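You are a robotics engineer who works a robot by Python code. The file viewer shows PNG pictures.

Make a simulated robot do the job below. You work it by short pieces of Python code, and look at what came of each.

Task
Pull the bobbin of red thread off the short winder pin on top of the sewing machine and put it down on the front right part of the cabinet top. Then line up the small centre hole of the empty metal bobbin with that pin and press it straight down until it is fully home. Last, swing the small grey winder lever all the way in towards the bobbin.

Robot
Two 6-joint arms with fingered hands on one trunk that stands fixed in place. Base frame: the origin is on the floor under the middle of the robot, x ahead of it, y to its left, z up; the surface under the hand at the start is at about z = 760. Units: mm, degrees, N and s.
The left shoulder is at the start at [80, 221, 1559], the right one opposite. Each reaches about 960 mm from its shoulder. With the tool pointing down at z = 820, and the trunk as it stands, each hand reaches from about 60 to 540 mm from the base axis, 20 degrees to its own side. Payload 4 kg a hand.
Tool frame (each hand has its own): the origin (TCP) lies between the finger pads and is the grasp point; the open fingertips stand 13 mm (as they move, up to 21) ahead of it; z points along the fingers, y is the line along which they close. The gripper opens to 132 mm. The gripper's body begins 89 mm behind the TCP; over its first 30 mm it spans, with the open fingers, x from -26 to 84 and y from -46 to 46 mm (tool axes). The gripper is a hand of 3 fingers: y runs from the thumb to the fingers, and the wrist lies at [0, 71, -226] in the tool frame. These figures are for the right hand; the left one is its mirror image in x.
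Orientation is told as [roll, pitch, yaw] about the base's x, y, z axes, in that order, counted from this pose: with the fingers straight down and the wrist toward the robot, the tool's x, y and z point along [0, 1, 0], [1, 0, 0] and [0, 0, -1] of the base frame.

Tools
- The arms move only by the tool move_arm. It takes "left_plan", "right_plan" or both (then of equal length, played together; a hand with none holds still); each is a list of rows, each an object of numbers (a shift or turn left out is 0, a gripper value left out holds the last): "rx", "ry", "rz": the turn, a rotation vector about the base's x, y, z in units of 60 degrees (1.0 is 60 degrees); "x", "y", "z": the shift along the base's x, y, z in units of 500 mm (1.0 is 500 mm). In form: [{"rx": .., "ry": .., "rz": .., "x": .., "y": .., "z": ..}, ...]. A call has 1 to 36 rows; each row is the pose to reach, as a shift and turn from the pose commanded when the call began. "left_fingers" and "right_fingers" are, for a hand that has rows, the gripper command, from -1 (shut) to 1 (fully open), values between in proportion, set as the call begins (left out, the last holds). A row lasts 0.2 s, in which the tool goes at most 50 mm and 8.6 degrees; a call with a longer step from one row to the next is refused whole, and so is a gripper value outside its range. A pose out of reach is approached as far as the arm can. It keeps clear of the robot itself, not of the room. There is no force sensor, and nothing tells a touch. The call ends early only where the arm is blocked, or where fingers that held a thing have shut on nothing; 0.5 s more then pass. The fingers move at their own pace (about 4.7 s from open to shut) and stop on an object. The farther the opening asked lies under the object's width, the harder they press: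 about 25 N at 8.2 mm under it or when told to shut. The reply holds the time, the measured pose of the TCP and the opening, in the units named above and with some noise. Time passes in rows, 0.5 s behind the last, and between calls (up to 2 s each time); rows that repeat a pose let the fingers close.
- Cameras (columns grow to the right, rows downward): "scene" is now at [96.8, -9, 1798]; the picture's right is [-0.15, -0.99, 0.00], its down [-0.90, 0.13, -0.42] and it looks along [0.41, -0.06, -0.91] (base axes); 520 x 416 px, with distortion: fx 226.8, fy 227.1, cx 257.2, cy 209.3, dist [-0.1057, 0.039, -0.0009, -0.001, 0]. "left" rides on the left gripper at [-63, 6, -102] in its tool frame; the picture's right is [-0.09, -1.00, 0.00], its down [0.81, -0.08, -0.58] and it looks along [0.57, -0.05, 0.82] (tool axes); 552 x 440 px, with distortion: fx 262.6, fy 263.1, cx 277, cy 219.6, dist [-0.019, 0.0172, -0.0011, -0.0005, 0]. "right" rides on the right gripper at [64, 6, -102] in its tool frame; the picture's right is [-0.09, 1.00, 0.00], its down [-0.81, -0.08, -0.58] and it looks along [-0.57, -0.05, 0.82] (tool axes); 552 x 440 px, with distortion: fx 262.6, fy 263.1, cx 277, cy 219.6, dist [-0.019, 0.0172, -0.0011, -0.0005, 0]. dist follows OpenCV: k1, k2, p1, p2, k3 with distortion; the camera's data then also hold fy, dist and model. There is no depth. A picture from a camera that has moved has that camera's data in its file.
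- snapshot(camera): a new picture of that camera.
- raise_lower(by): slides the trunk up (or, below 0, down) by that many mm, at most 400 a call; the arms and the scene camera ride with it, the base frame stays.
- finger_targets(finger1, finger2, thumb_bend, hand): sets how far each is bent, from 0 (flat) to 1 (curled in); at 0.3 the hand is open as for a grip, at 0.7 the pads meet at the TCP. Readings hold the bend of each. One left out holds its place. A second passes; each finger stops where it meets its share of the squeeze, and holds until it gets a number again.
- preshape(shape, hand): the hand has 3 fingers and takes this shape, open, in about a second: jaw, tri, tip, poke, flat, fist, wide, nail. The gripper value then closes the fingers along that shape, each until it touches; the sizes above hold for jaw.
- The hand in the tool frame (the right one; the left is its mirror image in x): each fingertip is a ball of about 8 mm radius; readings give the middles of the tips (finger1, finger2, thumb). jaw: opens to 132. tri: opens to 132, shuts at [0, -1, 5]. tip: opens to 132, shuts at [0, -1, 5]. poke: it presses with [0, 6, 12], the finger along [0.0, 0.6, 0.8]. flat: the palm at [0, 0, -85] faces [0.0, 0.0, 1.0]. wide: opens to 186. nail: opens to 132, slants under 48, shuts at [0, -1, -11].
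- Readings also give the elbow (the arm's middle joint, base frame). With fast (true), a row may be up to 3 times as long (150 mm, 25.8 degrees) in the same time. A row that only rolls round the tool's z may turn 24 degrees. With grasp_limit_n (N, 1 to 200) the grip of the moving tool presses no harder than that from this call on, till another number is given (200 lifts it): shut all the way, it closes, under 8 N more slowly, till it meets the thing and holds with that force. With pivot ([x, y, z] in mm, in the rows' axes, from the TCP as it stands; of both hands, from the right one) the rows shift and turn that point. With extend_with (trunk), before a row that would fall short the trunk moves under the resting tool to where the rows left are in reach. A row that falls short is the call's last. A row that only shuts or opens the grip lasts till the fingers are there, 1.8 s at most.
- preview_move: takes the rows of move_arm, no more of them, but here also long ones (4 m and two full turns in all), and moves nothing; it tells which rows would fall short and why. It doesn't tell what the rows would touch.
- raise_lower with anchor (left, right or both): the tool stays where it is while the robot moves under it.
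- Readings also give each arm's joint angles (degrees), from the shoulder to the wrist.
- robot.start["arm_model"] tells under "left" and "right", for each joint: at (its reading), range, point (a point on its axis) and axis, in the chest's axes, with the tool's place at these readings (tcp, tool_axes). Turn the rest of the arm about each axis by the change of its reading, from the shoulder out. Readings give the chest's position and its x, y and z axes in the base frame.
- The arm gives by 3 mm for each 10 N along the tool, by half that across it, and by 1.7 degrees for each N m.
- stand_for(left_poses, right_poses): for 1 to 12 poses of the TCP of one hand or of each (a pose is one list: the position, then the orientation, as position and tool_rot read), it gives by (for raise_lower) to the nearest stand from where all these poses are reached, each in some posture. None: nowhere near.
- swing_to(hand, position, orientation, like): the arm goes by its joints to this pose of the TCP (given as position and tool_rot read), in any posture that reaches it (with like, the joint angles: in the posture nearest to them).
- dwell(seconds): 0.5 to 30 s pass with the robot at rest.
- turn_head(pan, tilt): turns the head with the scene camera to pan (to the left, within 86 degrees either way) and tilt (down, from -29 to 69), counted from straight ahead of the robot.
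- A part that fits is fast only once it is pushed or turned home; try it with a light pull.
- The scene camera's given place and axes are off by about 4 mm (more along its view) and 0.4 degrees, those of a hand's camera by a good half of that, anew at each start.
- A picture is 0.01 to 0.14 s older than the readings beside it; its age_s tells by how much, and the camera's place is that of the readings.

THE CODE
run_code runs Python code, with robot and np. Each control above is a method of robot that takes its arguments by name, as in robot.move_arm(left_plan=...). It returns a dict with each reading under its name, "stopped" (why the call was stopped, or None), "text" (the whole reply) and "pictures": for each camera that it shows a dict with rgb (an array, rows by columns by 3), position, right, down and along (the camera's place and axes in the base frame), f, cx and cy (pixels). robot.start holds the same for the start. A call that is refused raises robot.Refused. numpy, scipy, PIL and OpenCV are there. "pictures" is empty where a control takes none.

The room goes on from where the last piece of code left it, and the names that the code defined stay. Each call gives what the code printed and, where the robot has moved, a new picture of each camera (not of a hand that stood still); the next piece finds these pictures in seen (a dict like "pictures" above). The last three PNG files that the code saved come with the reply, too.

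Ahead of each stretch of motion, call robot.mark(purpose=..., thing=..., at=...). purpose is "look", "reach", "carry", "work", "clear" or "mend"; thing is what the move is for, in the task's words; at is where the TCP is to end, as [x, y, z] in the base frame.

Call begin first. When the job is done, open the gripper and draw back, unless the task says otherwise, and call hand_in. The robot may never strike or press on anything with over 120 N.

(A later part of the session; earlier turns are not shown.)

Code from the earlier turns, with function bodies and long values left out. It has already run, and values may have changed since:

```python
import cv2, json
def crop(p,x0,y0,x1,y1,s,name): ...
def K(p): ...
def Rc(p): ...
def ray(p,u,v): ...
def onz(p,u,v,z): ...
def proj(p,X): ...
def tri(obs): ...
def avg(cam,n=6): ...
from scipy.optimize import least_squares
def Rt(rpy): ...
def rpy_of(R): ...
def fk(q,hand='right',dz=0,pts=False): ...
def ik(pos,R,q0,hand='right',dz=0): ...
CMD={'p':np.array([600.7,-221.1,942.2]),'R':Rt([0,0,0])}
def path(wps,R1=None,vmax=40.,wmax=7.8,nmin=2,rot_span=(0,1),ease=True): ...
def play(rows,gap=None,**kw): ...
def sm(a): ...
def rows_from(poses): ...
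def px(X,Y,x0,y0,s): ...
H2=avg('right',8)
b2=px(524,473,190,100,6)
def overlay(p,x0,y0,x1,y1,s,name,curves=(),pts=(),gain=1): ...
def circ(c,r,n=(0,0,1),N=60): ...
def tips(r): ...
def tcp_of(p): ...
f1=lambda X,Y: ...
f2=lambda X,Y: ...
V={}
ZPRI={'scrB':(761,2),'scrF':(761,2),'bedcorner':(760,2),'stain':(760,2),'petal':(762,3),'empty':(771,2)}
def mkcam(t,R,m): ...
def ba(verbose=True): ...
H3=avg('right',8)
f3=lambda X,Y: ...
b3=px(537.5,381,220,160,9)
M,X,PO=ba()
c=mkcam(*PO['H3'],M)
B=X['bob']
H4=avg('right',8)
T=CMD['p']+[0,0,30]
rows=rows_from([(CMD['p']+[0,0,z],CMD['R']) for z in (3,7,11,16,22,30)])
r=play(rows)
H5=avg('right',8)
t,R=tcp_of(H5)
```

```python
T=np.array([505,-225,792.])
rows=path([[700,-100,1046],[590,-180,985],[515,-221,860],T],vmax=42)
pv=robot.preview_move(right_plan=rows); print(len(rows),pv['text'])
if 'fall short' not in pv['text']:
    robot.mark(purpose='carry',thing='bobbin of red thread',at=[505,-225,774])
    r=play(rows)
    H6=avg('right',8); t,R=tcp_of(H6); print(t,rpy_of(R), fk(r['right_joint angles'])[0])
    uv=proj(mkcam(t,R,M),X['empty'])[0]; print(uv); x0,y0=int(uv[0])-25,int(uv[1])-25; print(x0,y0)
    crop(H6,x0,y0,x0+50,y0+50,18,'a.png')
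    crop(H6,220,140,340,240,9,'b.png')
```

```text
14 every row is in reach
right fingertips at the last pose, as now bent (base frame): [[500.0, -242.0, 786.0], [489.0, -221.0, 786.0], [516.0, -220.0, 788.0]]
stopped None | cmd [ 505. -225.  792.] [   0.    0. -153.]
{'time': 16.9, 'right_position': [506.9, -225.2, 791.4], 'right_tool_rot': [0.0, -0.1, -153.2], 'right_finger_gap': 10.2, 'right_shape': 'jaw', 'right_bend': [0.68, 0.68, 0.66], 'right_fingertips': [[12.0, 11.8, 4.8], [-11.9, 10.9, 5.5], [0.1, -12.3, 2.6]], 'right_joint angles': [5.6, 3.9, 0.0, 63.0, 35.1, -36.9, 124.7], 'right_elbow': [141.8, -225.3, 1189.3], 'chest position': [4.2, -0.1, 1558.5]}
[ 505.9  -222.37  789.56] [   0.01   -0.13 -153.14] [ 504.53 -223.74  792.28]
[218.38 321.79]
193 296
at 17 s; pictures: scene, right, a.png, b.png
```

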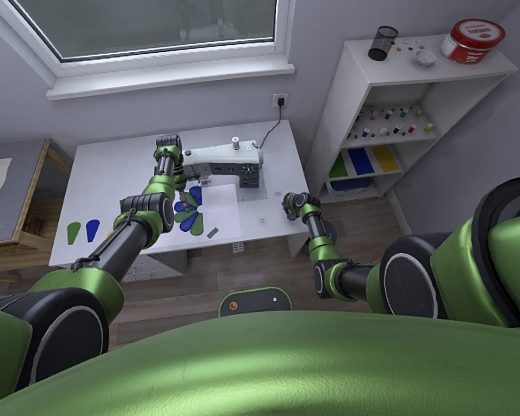

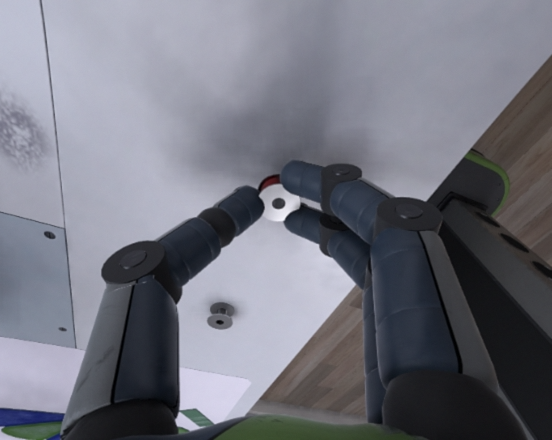

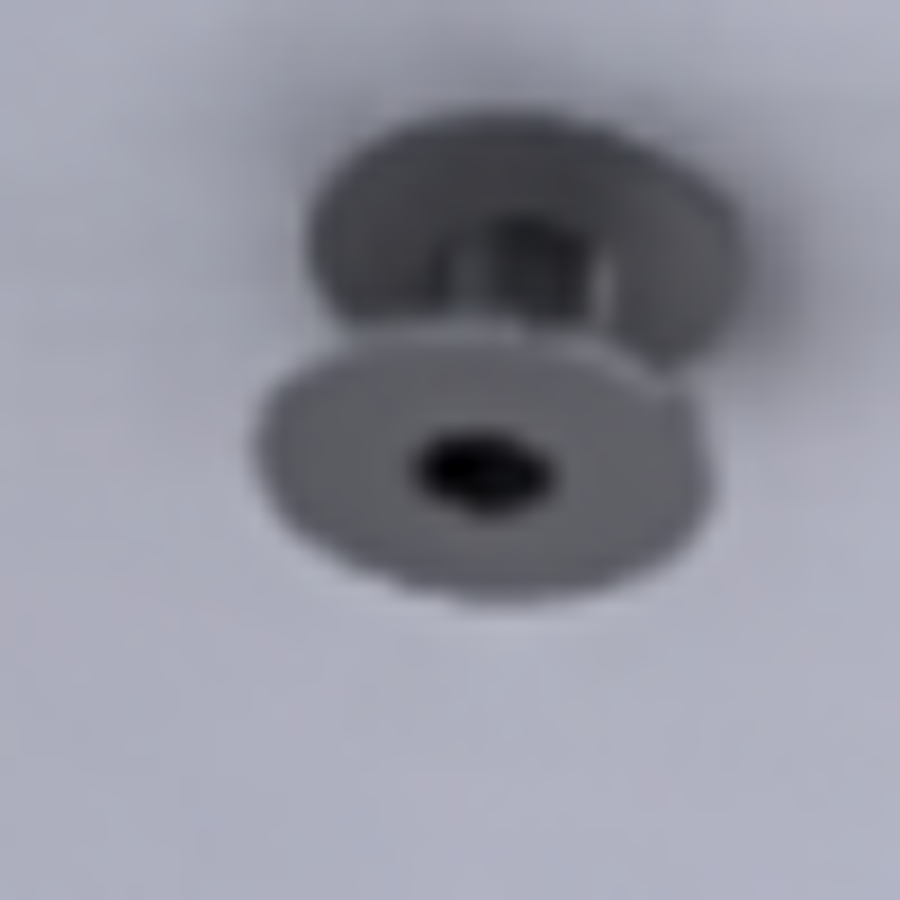

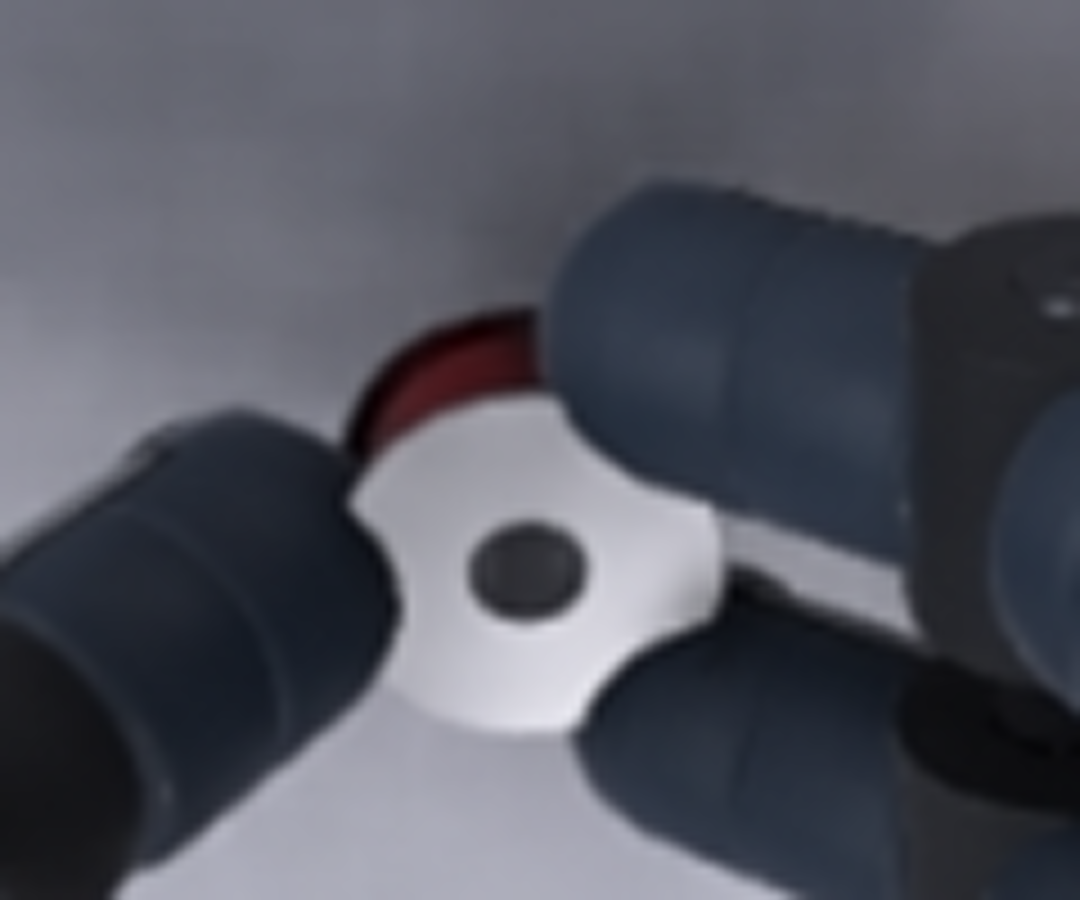

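```python
crop(H6,20,205,90,255,14,'a.png')
V['H6']=(H6,np.array([506.3,-224.3,791.4]),Rt([0.0,-0.1,-153.15]),{'empty':px(483,473,193,296,18),'scrF':(49.3,234.5),'bedcorner':(64.5,227.5)})
ZPRI={k:(z,4) for k,(z,s) in ZPRI.items()}
M,X,PO=ba()
c=mkcam(*PO['H6'],M); c['rgb']=H6['rgb']; E=X['empty']
overlay(c,193,296,243,346,18,'b.png',[circ(E,10.25),circ(E-[0,0,11],10.25),circ(E,3.1)])
```

```text
cost 18.052162961062805 146 mount [ 0.93  0.89 -1.95  0.06  0.08  0.07] +- [0.63 0.46 0.77 0.13 0.14 0.12] scene [-0.83 -0.12 -0.89 -0.07  0.12  0.06]
H0 [ 600.52 -221.04  942.48] [0.02 0.05 0.  ]
H1 [ 719.33 -119.   1102.33] [  -0.12   -0.06 -140.01]
H2 [ 760.13  -68.83 1040.23] [   0.08   -0.12 -152.72]
H3 [ 759.99  -65.78 1009.72] [   0.13   -0.09 -152.69]
H6 [ 506.42 -224.35  791.28] [   0.01   -0.11 -153.17]
bedcorner [ 620.13 -139.86  758.84] [0.44 0.41 1.  ]
bob [ 758.27  -67.35 1007.32] [0.49 0.81 1.53]
cB [ 813.29 -103.69  972.56] [0.68 0.69 2.75]
cF [ 686.   -104.42  975.53] [0.89 0.58 1.8 ]
empty [503.56 -94.93 771.12] [0.56 0.7  1.12]
petal [588.49 191.86 761.92] [2.23 3.32 3.7 ]
sB [ 802.3  -104.93  963.52] [0.55 0.65 2.75]
sF [ 698.57 -105.29  965.63] [0.75 0.5  1.62]
scrB [902.54 109.07 760.89] [1.64 2.79 3.92]
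scrF [ 629.25 -130.96  759.57] [0.48 0.46 1.  ]
shole [ 777.99  -13.91 1042.49] [0.51 1.19 1.23]
spin [ 778.13  -14.55 1050.17] [0.51 1.23 1.22]
stain [ 638.52 -197.69  761.57] [0.99 0.97 2.36]
at 17 s; pictures: a.png, b.png
```

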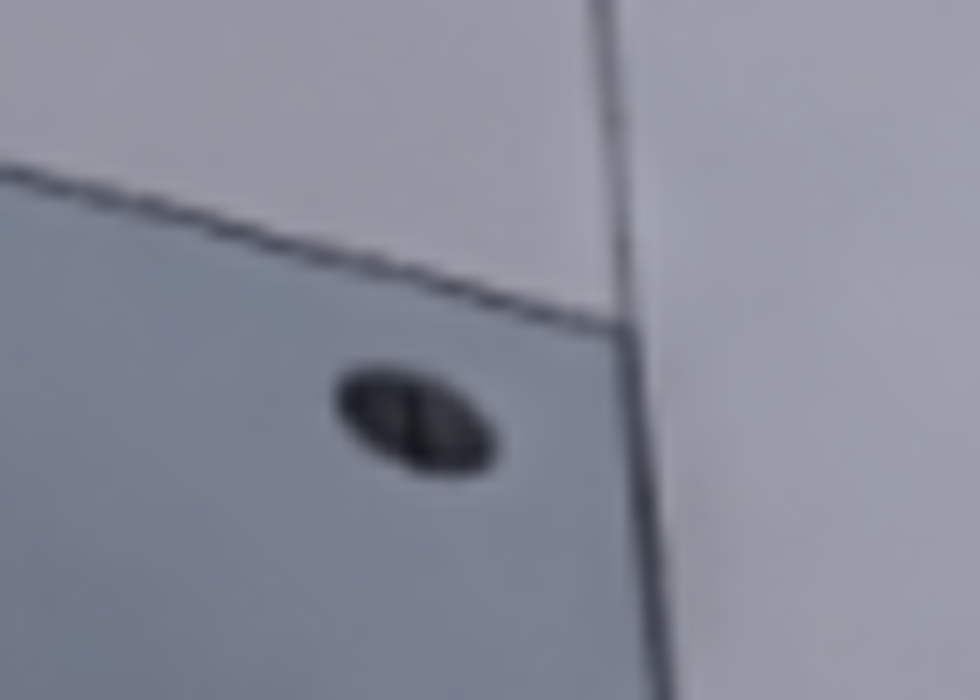

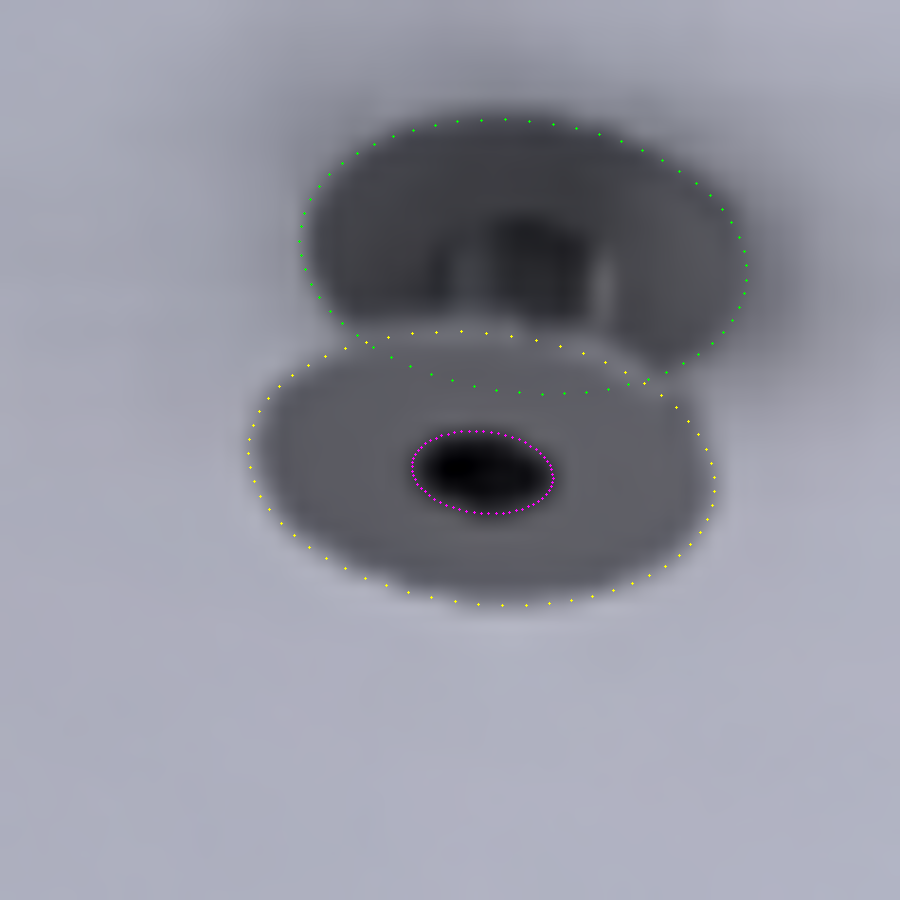

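```python
V['H6'][3].update(scrF=px(417,421,20,205,14),bedcorner=px(628,329,20,205,14))
T=CMD['p']+[0,0,-18.3]
robot.mark(purpose='carry',thing='bobbin of red thread',at=T.tolist())
r=play(rows_from([(CMD['p']+[0,0,z],CMD['R']) for z in (-8,-14,-17,-18.3)]))
H7=avg('right',2)
robot.mark(purpose='clear',thing='bobbin of red thread',at=T.tolist())
r=play(rows_from([(T,CMD['R'])]),gap=32)
H8=avg('right',6)
crop(H7,220,140,340,240,9,'a.png');crop(H8,220,140,340,240,9,'b.png')
```

```text
stopped None | cmd [ 505.  -225.   773.7] [   0.    0. -153.]
{'time': 18.0, 'right_position': [506.4, -225.6, 773.9], 'right_tool_rot': [0.0, -0.1, -153.2], 'right_finger_gap': 10.2, 'right_shape': 'jaw', 'right_bend': [0.68, 0.68, 0.66], 'right_fingertips': [[12.0, 11.8, 4.8], [-11.9, 10.9, 5.5], [0.1, -12.3, 2.6]], 'right_joint angles': [5.7, 5.6, 0.0, 57.6, 38.2, -33.9, 120.8], 'right_elbow': [155.7, -228.1, 1190.7], 'chest position': [4.0, -0.1, 1558.6]}
stopped None | cmd [ 505.  -225.   773.7] [   0.    0. -153.]
{'time': 19.7, 'right_position': [506.3, -224.3, 772.1], 'right_tool_rot': [-0.1, -0.1, -153.2], 'right_finger_gap': 27.5, 'right_shape': 'jaw', 'right_bend': [0.67, 0.67, 0.63], 'right_fingertips': [[12.4, 14.2, 2.6], [-11.7, 15.7, 2.0], [1.1, -13.6, -0.7]], 'right_joint angles': [5.7, 5.6, 0.0, 57.4, 38.4, -33.8, 120.6], 'right_elbow': [155.7, -228.1, 1190.7], 'chest position': [4.3, -0.2, 1558.5]}
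at 20 s; pictures: scene, right, a.png, b.png
```

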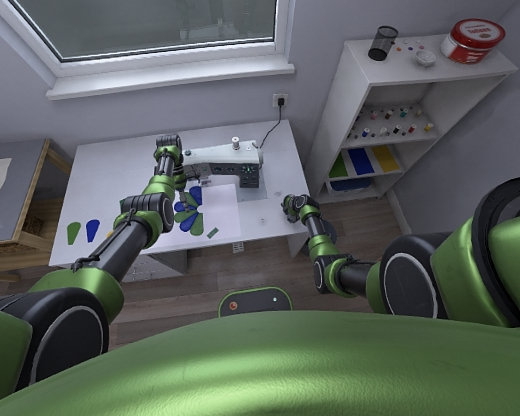

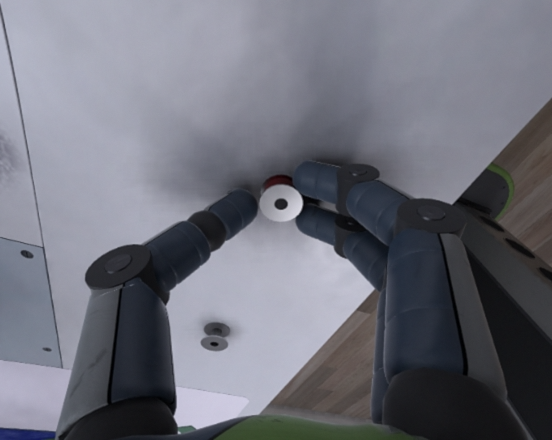

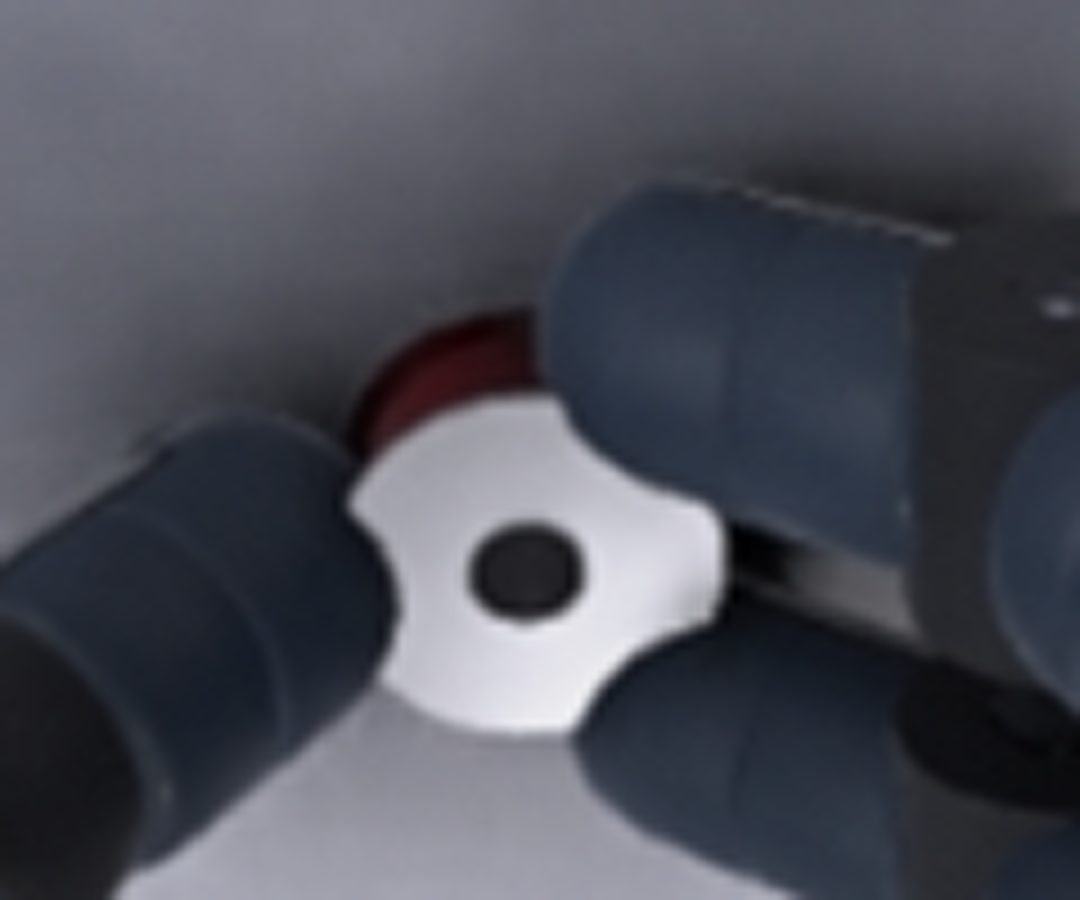

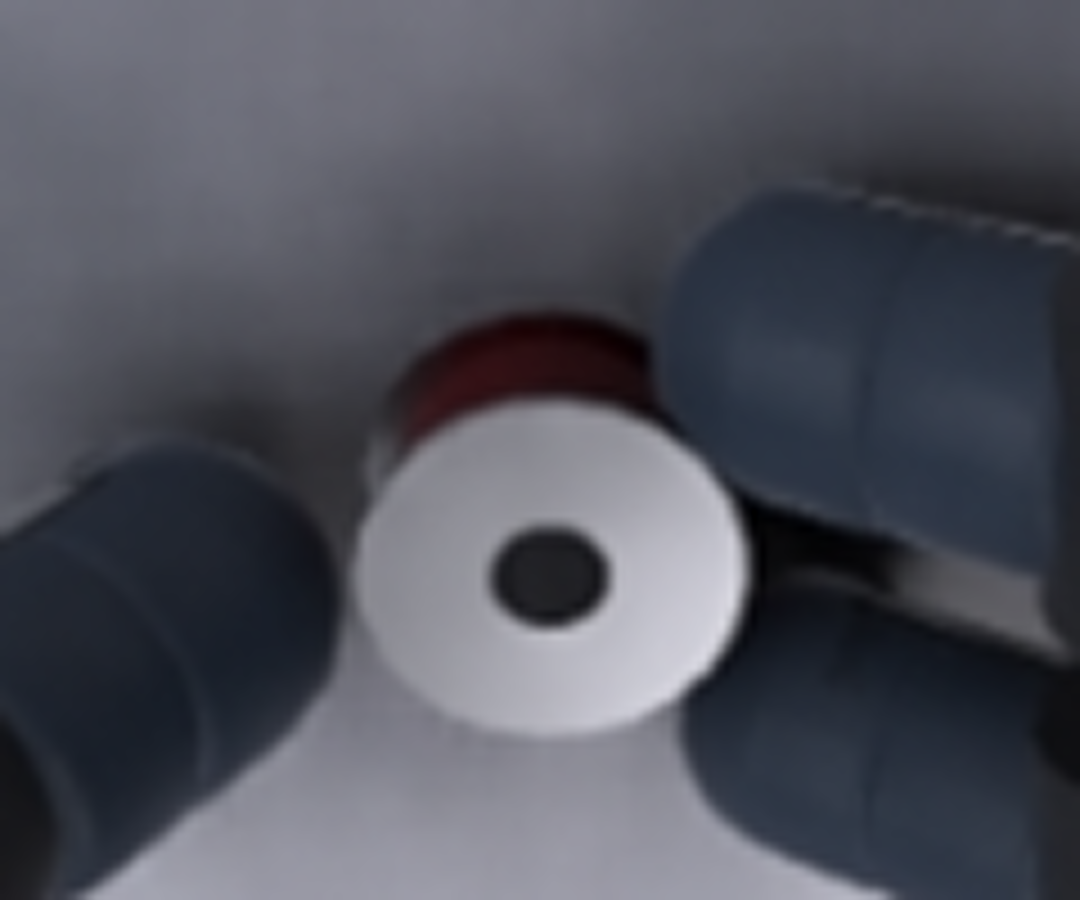

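```python
H9=avg('right',6)
crop(H9,200,130,360,250,7,'b.png'); crop(H9,190,312,240,362,18,'a.png')
```

```text
at 20 s; pictures: b.png, a.png
```

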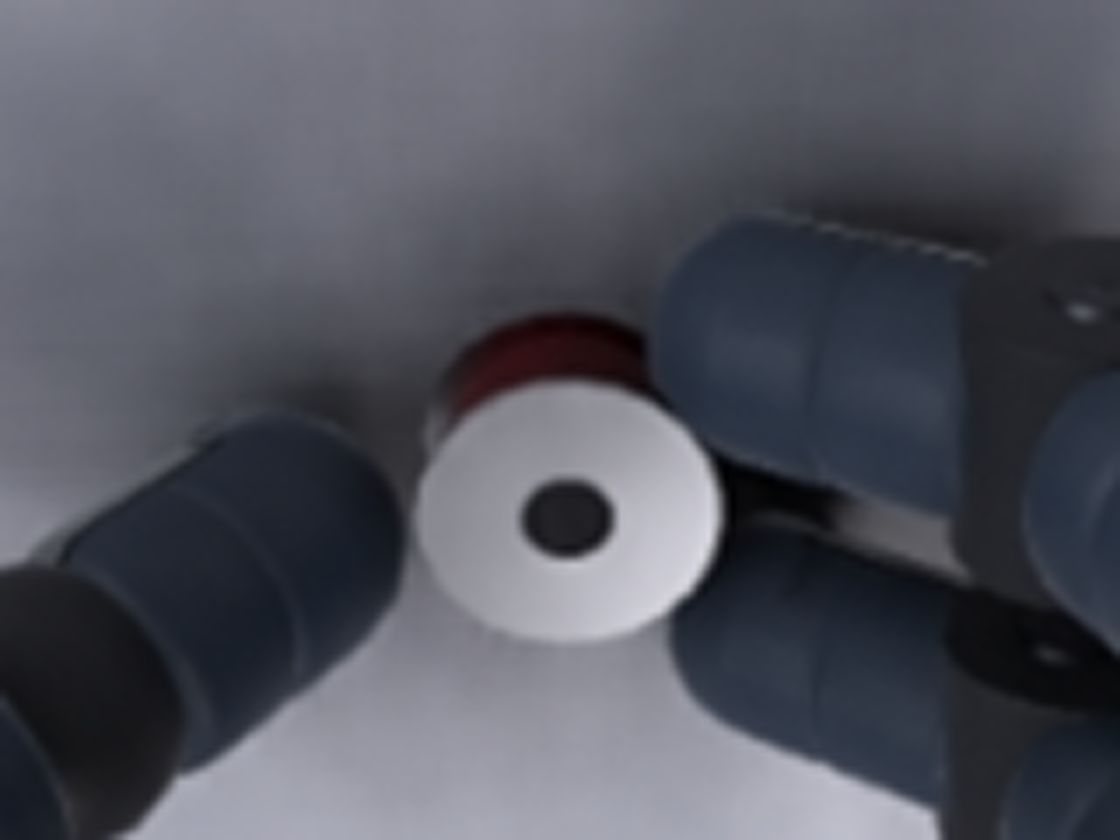

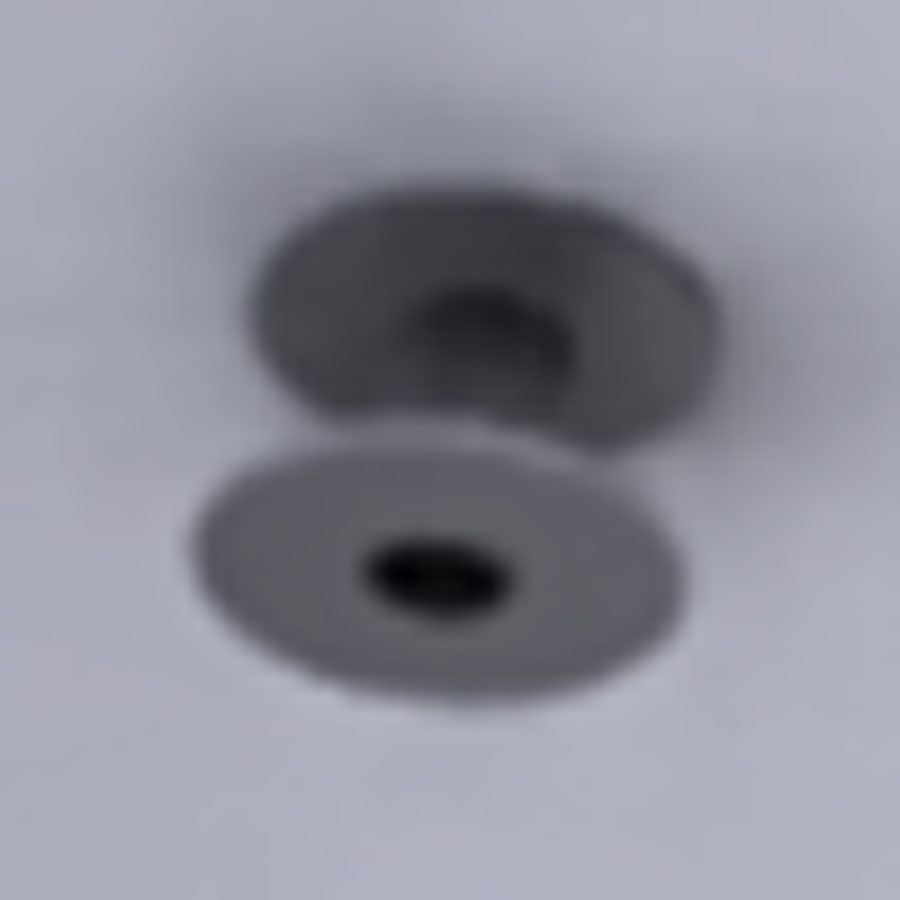

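```python
robot.mark(purpose='clear',thing='bobbin of red thread',at=[505,-225,800])
r=play(rows_from([(CMD['p']+[0,0,z],CMD['R']) for z in (2,7,16,27)]),gap=40)
T=np.array([504.1,-93.8,792.])
robot.mark(purpose='reach',thing='empty metal bobbin',at=[504.1,-93.8,773])
r=play(path([[505,-200,810],[504.3,-115,810],T],vmax=35),gap=32)
H10=avg('right',8); t,R=tcp_of(H10); print(t,rpy_of(R), fk(r['right_joint angles'])[0])
crop(H10,220,140,340,240,9,'b.png')
```

```text
stopped None | cmd [ 505.  -225.   800.7] [   0.    0. -153.]
{'time': 21.1, 'right_position': [505.5, -226.6, 800.7], 'right_tool_rot': [0.0, -0.1, -153.2], 'right_finger_gap': 39.4, 'right_shape': 'jaw', 'right_bend': [0.58, 0.58, 0.58], 'right_fingertips': [[12.3, 28.4, 4.5], [-12.2, 27.6, 5.4], [0.7, -30.3, 5.2]], 'right_joint angles': [5.9, 2.7, 0.0, 66.2, 33.8, -38.7, 126.2], 'right_elbow': [137.7, -227.1, 1186.4], 'chest position': [4.2, -0.1, 1558.5]}
stopped None | cmd [504.1 -93.8 792. ] [   0.    0. -153.]
{'time': 22.9, 'right_position': [504.2, -94.2, 791.6], 'right_tool_rot': [0.0, -0.1, -153.2], 'right_finger_gap': 31.4, 'right_shape': 'jaw', 'right_bend': [0.61, 0.61, 0.6], 'right_fingertips': [[12.5, 24.9, 4.7], [-12.9, 23.8, 5.9], [0.0, -24.8, 3.6]], 'right_joint angles': [-14.6, 5.3, 0.0, 61.6, 16.4, -28.5, 156.0], 'right_elbow': [148.9, -198.7, 1188.4], 'chest position': [4.4, 0.4, 1558.5]}
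[504.85 -95.23 790.71] [  -0.05   -0.22 -153.19] [503.44 -94.94 793.91]
at 23 s; pictures: scene, right, b.png
```

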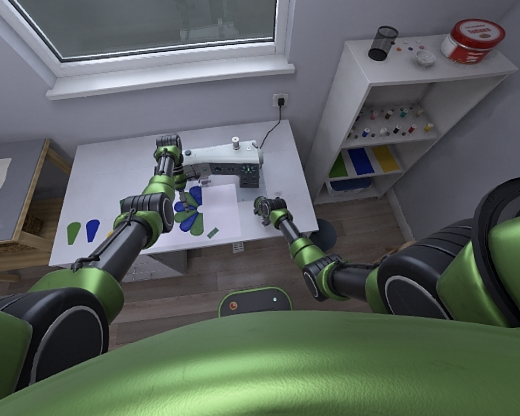

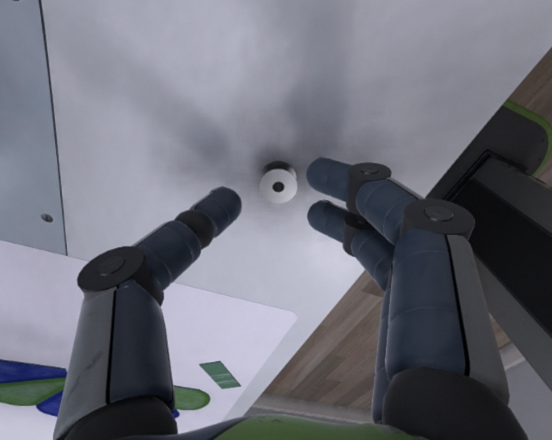

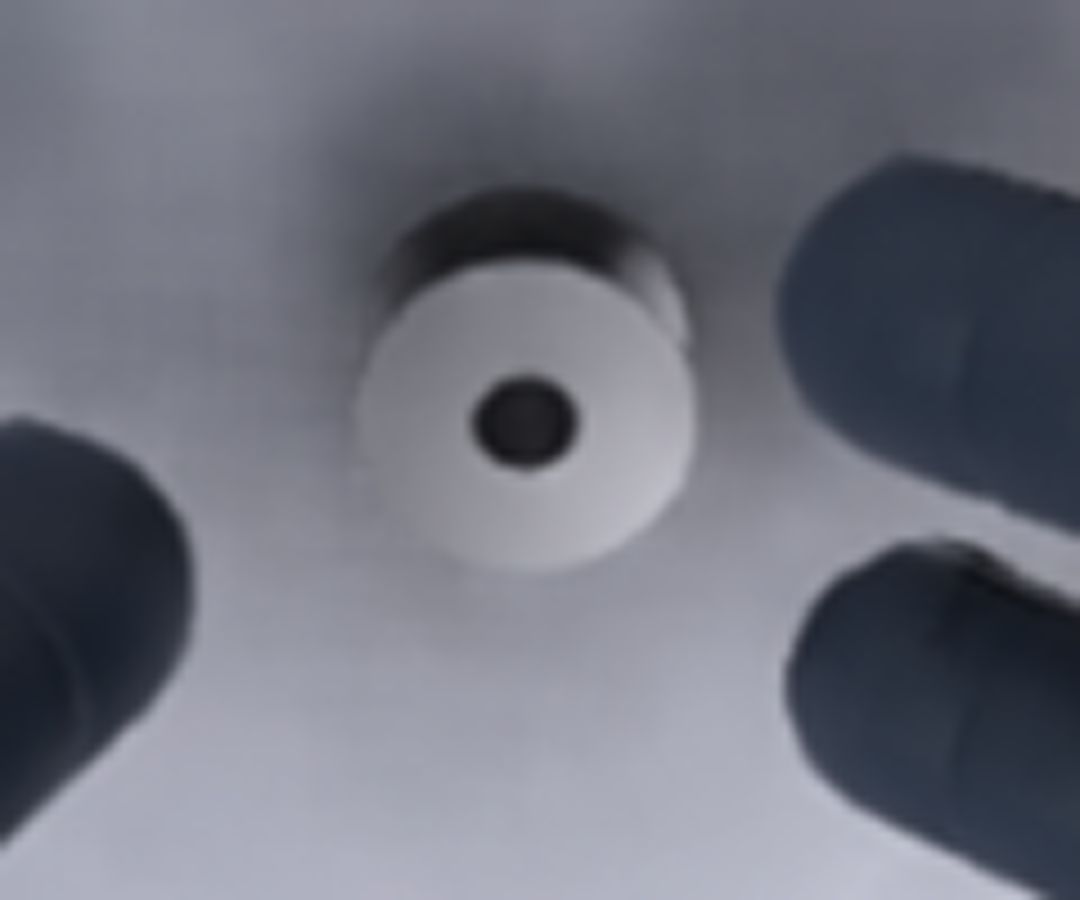

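```python
from scipy.ndimage import map_coordinates, gaussian_filter
def gray(p): return np.asarray(p['rgb'],float).mean(2)
def edges(p,c,ctr,rad,n,w=2.0,N=72,sign=0,mask=None):
    g=gray(p); C=circ(ctr,rad,n,N); uv=proj(c,C); o=proj(c,ctr+(C-ctr)*1.05)-uv; o/=np.linalg.norm(o,axis=1)[:,None]
    s=np.arange(-w-.5,w+.51,.1); out=[]
    for a,d in zip(uv,o):
        if mask and not mask(a): continue
        q=a+np.outer(s,d); v=map_coordinates(g,[q[:,1],q[:,0]],order=3)
        gr=v[10:]-v[:-10]; gr=np.abs(gr) if sign==0 else gr*sign; i=gr.argmax()
        if 0<i<len(gr)-1 and gr[i]>7: out.append(q[i+5])
    return np.array(out)
def onplane(c,uv,ctr,n):
    nn=cv2.undistortPoints(np.array(uv,float).reshape(-1,1,2),K(c),np.array(c['dist'],float))[:,0]
    d=np.c_[nn,np.ones(len(nn))]@Rc(c).T; o=c['position']
    return o+d*((ctr-o)@n/(d@n))[:,None]
def fitcirc(p,c,ctr,rad,n=np.array([0,0,1.]),**kw):
    ctr=np.array(ctr,float)
    for it in range(2):
        e=edges(p,c,ctr,rad,n,**kw); Q=onplane(c,e,ctr,n)
        s=least_squares(lambda x:np.hypot(Q[:,0]-x[0],Q[:,1]-x[1])-x[2],[ctr[0],ctr[1],rad],loss='soft_l1',f_scale=.08)
        ctr[:2]=s.x[:2]; rad=s.x[2]
    return ctr,round(rad,3),len(e),round(float(np.median(np.abs(s.fun))),3)
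def tcam(p): c=mkcam(np.zeros(3),np.eye(3),M); c['rgb']=p['rgb']; return c
ct=tcam(H10)
for nm,h,uv,z in [('H2',H2,b2,32.9),('H3',H3,b3,2.4),('H9',H9,px(550,578,220,140,9),2.0),('H10',H10,px(526,422,220,140,9),20.5)]:
    g=onz(ct,*uv,z); print(nm,fitcirc(h,ct,g,10.2),fitcirc(h,ct,g,3.1,sign=1,w=1.2))
crop(H10,20,195,90,265,14,'a.png')
```

```text
H2 (array([-2.34,  0.86, 32.9 ]), np.float64(10.132), 48, 0.067) (array([-2.37,  0.81, 32.9 ]), np.float64(3.195), 72, 0.051)
H3 (array([0.51, 2.19, 2.4 ]), np.float64(10.222), 61, 0.057) (array([0.45, 2.17, 2.4 ]), np.float64(3.142), 72, 0.002)
H9 (array([-0.27,  2.82,  2.  ]), np.float64(10.268), 72, 0.054) (array([-0.36,  2.78,  2.  ]), np.float64(3.114), 72, 0.006)
H10 (array([-0.89,  1.55, 20.5 ]), np.float64(10.132), 58, 0.125) (array([-0.96,  1.53, 20.5 ]), np.float64(3.07), 72, 0.004)
at 23 s; pictures: a.png
```

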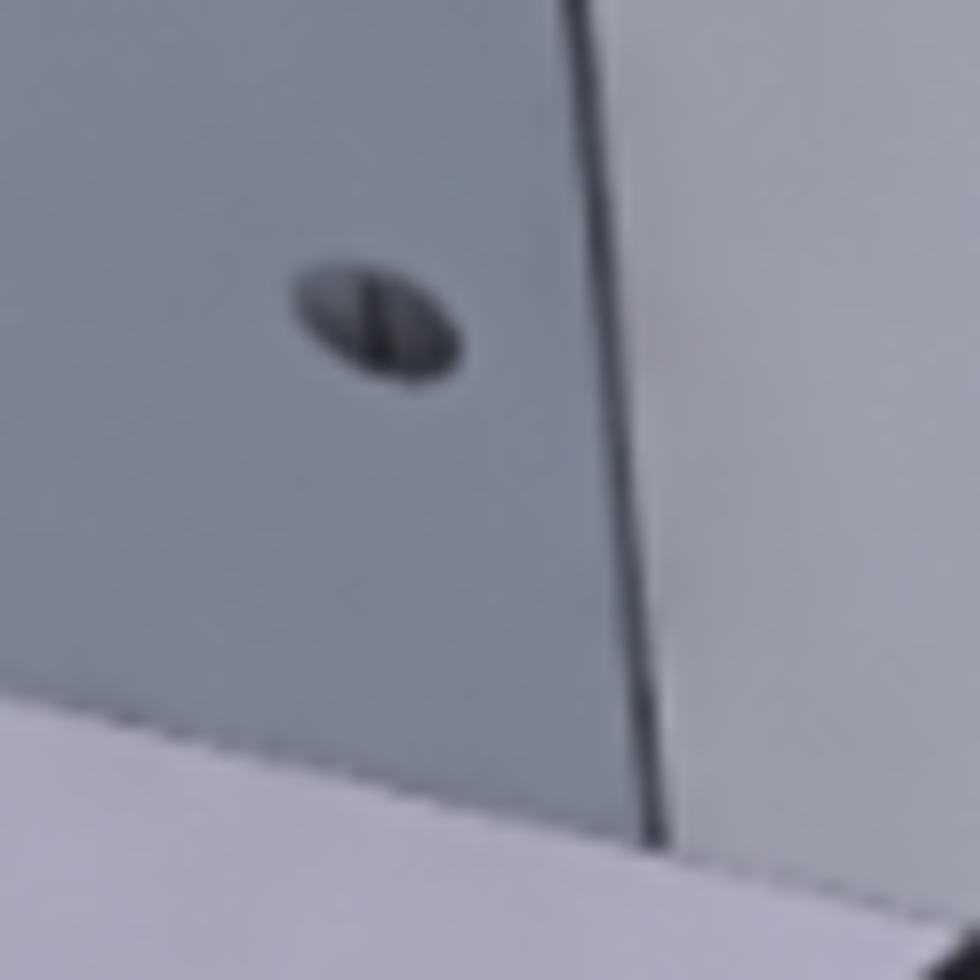

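```python
T=np.array([504.1,-92.8,774.0])
robot.mark(purpose='reach',thing='empty metal bobbin',at=T.tolist())
r=play(path([T],vmax=9))
H11=avg('right',6)
g=np.array([0,2,2.5]); a=fitcirc(H11,ct,g,3.1,sign=1,w=3); print(a,fitcirc(H11,ct,a[0],10.2))
crop(H11,200,130,360,250,7,'b.png')
```

```text
stopped None | cmd [504.1 -92.8 774. ] [   0.    0. -153.]
{'time': 23.8, 'right_position': [505.1, -92.9, 775.6], 'right_tool_rot': [0.0, -0.1, -153.2], 'right_finger_gap': 31.4, 'right_shape': 'jaw', 'right_bend': [0.61, 0.61, 0.6], 'right_fingertips': [[12.5, 24.9, 4.7], [-12.9, 23.8, 5.9], [0.0, -24.8, 3.6]], 'right_joint angles': [-15.0, 7.2, 0.0, 55.7, 18.4, -24.6, 154.0], 'right_elbow': [161.3, -199.3, 1191.0], 'chest position': [4.4, 0.4, 1558.5]}
(array([1.66, 2.55, 2.5 ]), np.float64(3.062), 72, 0.02) (array([1.81, 2.58, 2.5 ]), np.float64(10.091), 65, 0.052)
at 24 s; pictures: scene, right, b.png
```

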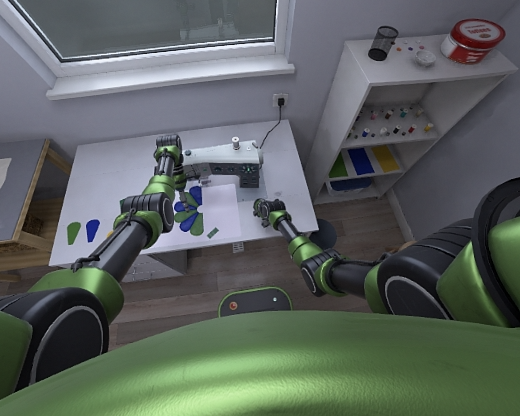

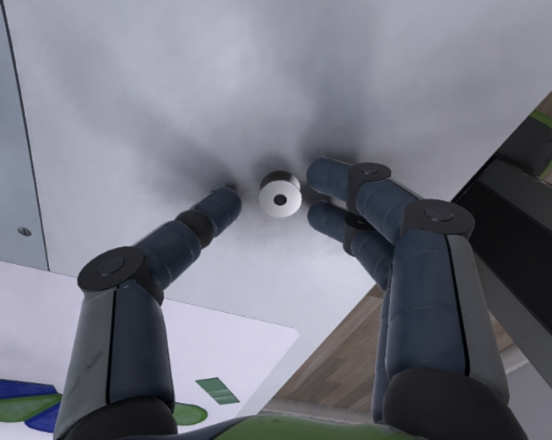

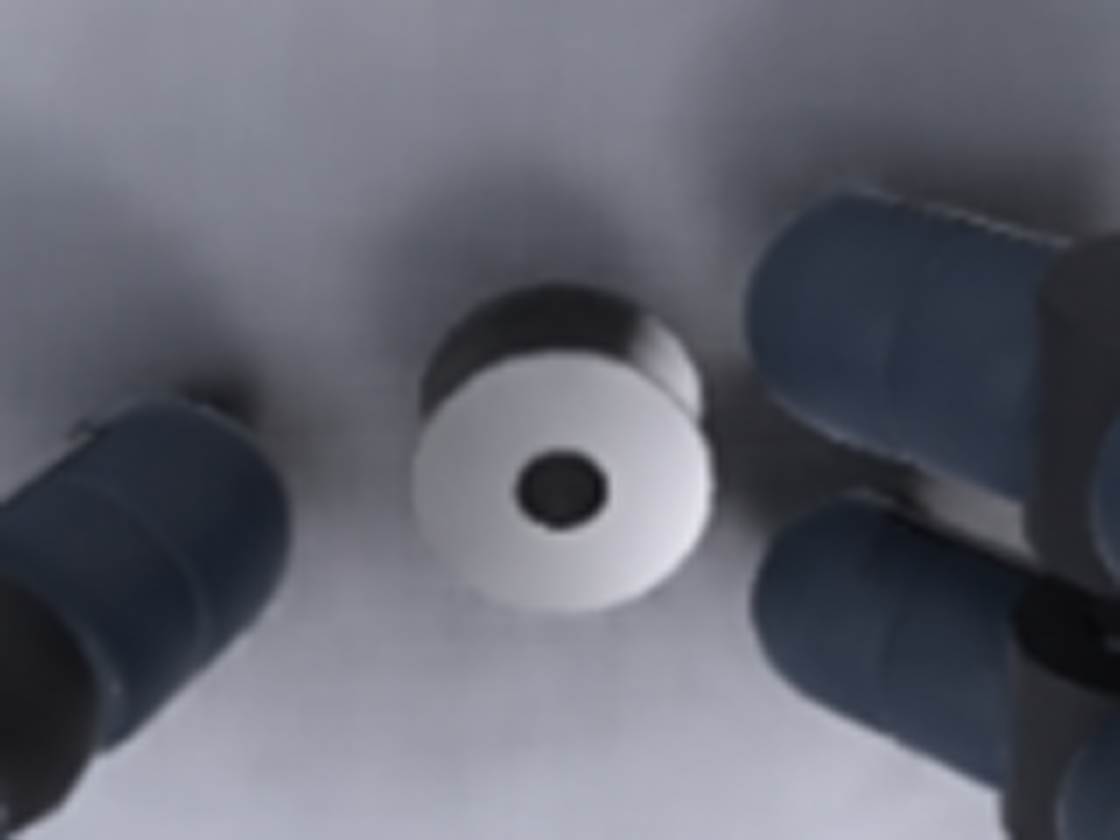

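```python
T=CMD['p']+[0.1,-0.5,-1.7]
robot.mark(purpose='reach',thing='empty metal bobbin',at=T.tolist())
r=play(rows_from([(T,CMD['R'])]*2),gap=0,grasp_limit_n=16)
H12=avg('right',6)
g=np.array([0,2,2.5]); a=fitcirc(H12,ct,g,3.1,sign=1,w=3); print(a,fitcirc(H12,ct,a[0],10.2))
crop(H12,220,140,340,240,9,'b.png')
```

```text
stopped None | cmd [504.2 -93.3 772.3] [   0.    0. -153.]
{'time': 24.8, 'right_position': [505.2, -92.3, 774.9], 'right_tool_rot': [0.0, 0.2, -153.1], 'right_finger_gap': 11.7, 'right_shape': 'jaw', 'right_bend': [0.66, 0.66, 0.66], 'right_fingertips': [[11.4, 15.2, 6.4], [-12.5, 14.3, 5.8], [-0.4, -16.0, 3.5]], 'right_joint angles': [-14.9, 7.3, 0.0, 55.5, 18.8, -24.4, 153.6], 'right_elbow': [164.1, -198.4, 1192.5], 'chest position': [4.8, -0.2, 1558.1]}
(array([0.91, 1.36, 2.5 ]), np.float64(3.065), 72, 0.007) (array([1.04, 1.42, 2.5 ]), np.float64(10.119), 64, 0.09)
at 25 s; pictures: scene, right, b.png
```

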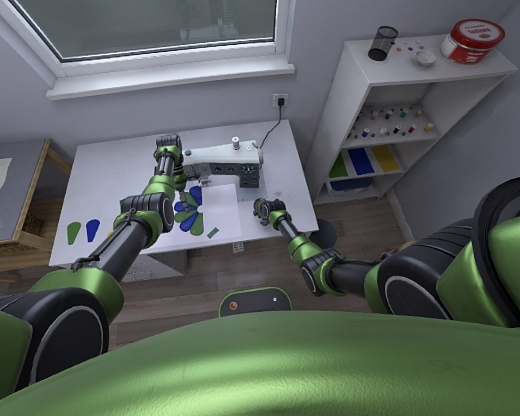

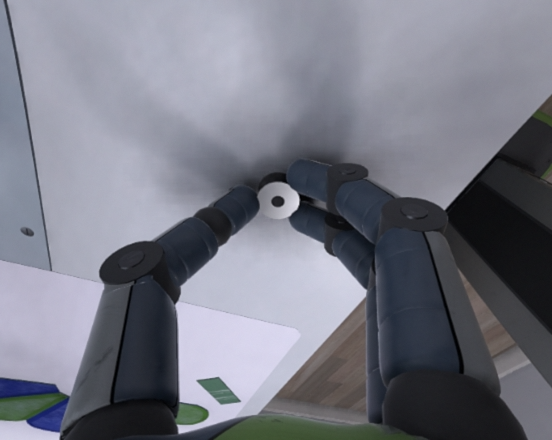

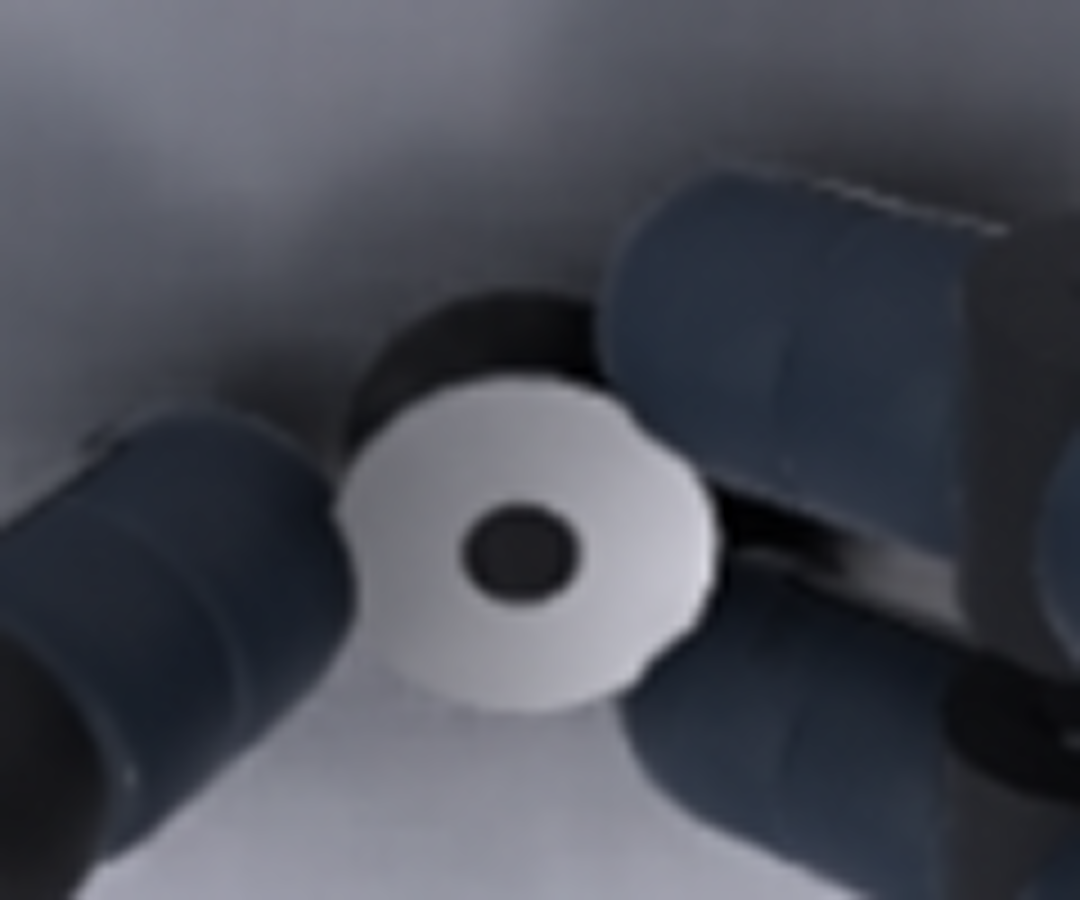

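```python
robot.mark(purpose='carry',thing='empty metal bobbin',at=[760,-66,1040])
r=play(rows_from([(CMD['p']+[0,0,z],CMD['R']) for z in (4,11,21,36)]))
H13=avg('right',6)
g=np.array([0,2,2.5]); a=fitcirc(H13,ct,g,3.1,sign=1,w=3); print(a,fitcirc(H13,ct,a[0],10.2))
crop(H13,220,140,340,240,9,'b.png')
```

```text
stopped None | cmd [504.2 -93.3 808.3] [   0.    0. -153.]
{'time': 26.2, 'right_position': [504.5, -93.7, 807.5], 'right_tool_rot': [0.0, 0.1, -153.1], 'right_finger_gap': 13.3, 'right_shape': 'jaw', 'right_bend': [0.68, 0.68, 0.66], 'right_fingertips': [[12.4, 10.9, 4.4], [-11.2, 13.0, 4.7], [-0.3, -13.4, 2.6]], 'right_joint angles': [-14.8, 3.8, 0.0, 66.3, 14.8, -31.5, 158.0], 'right_elbow': [140.5, -204.0, 1185.9], 'chest position': [5.1, -0.4, 1558.0]}
(array([-0.8 ,  2.36,  2.5 ]), np.float64(3.077), 72, 0.05) (array([-0.78,  2.21,  2.5 ]), np.float64(10.189), 41, 0.085)
at 26 s; pictures: scene, right, b.png
```

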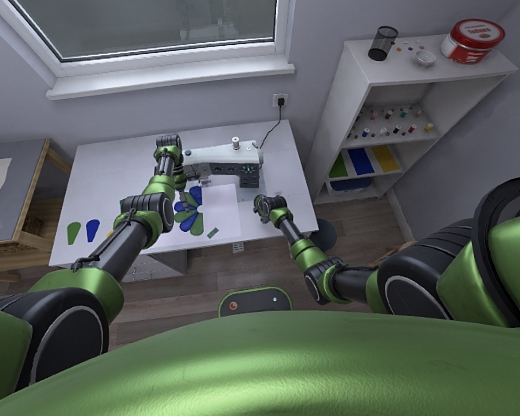

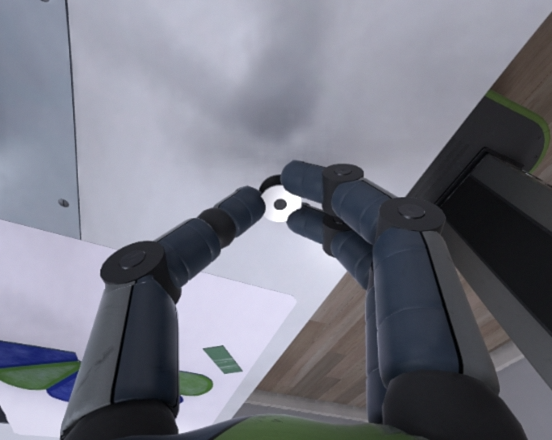

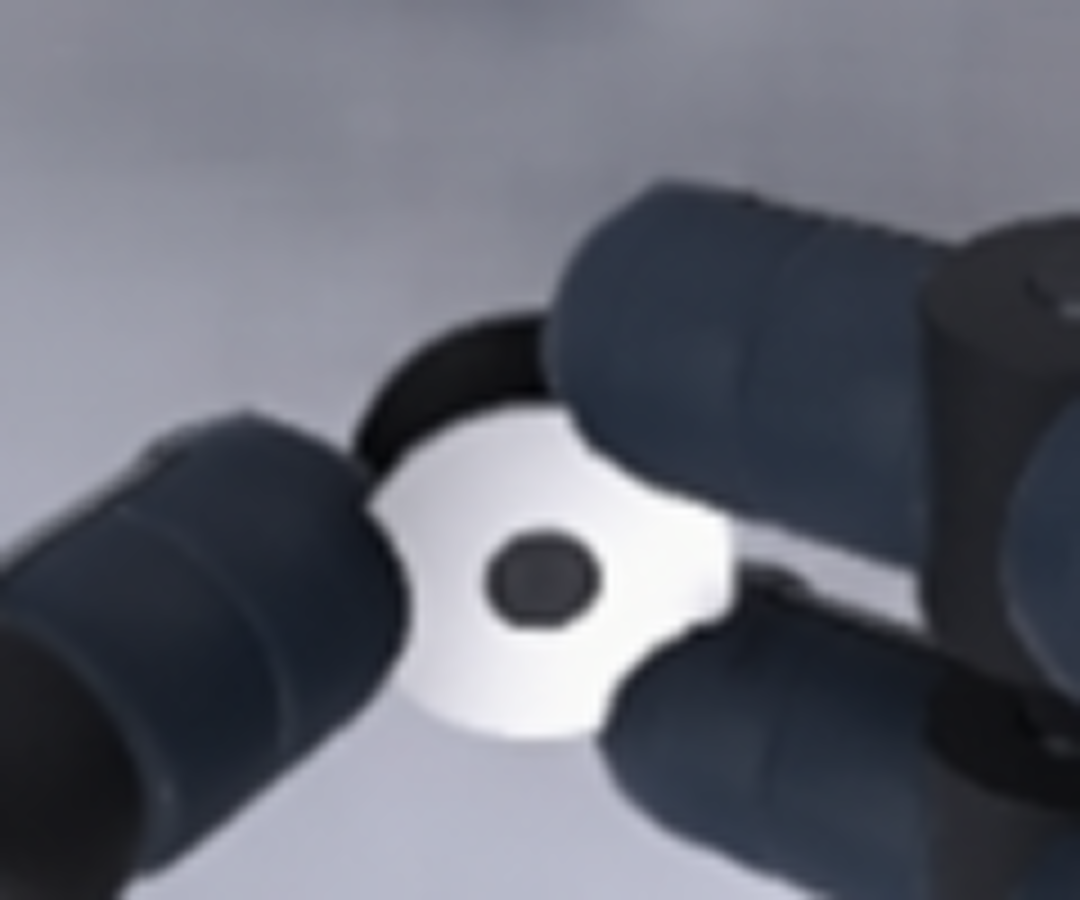

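```python
def fitbob(p,top0,H=11.6,Rr=10.25,free_H=False,masks=None,name=None,tilt0=(0,0),c=None):
    c=c or tcam(p); x=np.r_[top0,tilt0,H,3.1]
    def geo(x):
        n=np.array([np.tan(np.radians(x[3])),np.tan(np.radians(x[4])),1]); n/=np.linalg.norm(n); return x[:3],n,x[:3]+n*x[5]
    for it in range(3):
        t,n,b=geo(x); uc=proj(c,t)[0]; ub=proj(c,b)[0]
        ang=lambda a,u: np.degrees(np.arctan2(-(a[1]-u[1]),a[0]-u[0]))%360
        inr=lambda A,rs: any(lo<=A<=hi for lo,hi in rs)
        w=2.0 if it==0 else 1.2
        e1=edges(p,c,t,Rr,n,w=w,N=180,mask=lambda a:inr(ang(a,uc),masks[0]))
        e2=edges(p,c,t,x[6],n,w=w,N=40,sign=1)
        e3=edges(p,c,b,Rr,n,w=w+.8,N=180,sign=1,mask=lambda a:inr(ang(a,ub),masks[1]))
        def f(x):
            t,n,b=geo(x)
            rs=[np.linalg.norm(onplane(c,e1,t,n)-t,axis=1)-Rr,np.linalg.norm(onplane(c,e2,t,n)-t,axis=1)-x[6],np.linalg.norm(onplane(c,e3,b,n)-b,axis=1)-Rr]
            rs.append(x[3:5]*100 if free_H else [(x[5]-H)*100]); return np.concatenate(rs)
        s=least_squares(f,x,loss='soft_l1',f_scale=.08); x=s.x
    t,n,b=geo(x)
    print('top',t,'tilt',x[3:5],'bottom',b,'H',x[5].round(2),'hole',x[6].round(3),len(e1),len(e3),np.median(np.abs(s.fun)).round(3))
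    if name: overlay(c,250,165,310,230,16,name,[circ(t,Rr,n),circ(b,Rr,n),circ(t,x[6],n,24)])
    return t,n,b
MK=([(0,15),(345,360),(85,140),(222,283)],[(95,160)])
H13=avg('right',12)
for h,g in [(H12,[0.3,1.4,3.8]),(H11,[0.8,2.5,4])]:
    fitbob(h,g,free_H=True,masks=MK); fitbob(h,g,masks=MK,name='a.png')
fitbob(H13,[-1,2.3,3],masks=MK,name='b.png')
fitbob(H5,[0,2.8,2],masks=MK);fitbob(H4,[0,2.8,2],masks=MK);fitbob(H6,[0,1.8,2],masks=MK);
```

```text
top [0.5  1.37 3.38] tilt [-0.  0.] bottom [ 0.5   1.37 13.56] H 10.17 hole 3.09 68 31 0.056
top [-0.31  1.32  4.73] tilt [-1.76  1.27] bottom [-0.67  1.57 16.32] H 11.6 hole 3.098 69 32 0.082
top [0.78 2.48 4.21] tilt [-0.  0.] bottom [ 0.78  2.48 14.83] H 10.62 hole 3.111 66 31 0.054
top [0.23 2.47 5.12] tilt [-1.36  0.27] bottom [-0.04  2.52 16.72] H 11.6 hole 3.116 68 31 0.055
top [-1.48  2.26  3.71] tilt [-1.24 -2.44] bottom [-1.74  1.77 15.3 ] H 11.6 hole 3.088 69 31 0.053
top [-0.93  2.68  3.35] tilt [-2.83 -5.1 ] bottom [-1.5   1.64 14.89] H 11.6 hole 3.143 52 31 0.053
top [-1.15  2.74  3.99] tilt [-3.45 -4.27] bottom [-1.85  1.87 15.53] H 11.6 hole 3.091 70 31 0.054
top [-0.97  1.59  3.79] tilt [-2.25 -1.81] bottom [-1.42  1.22 15.37] H 11.6 hole 3.118 69 31 0.051
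at 26 s; pictures: a.png, b.png
```

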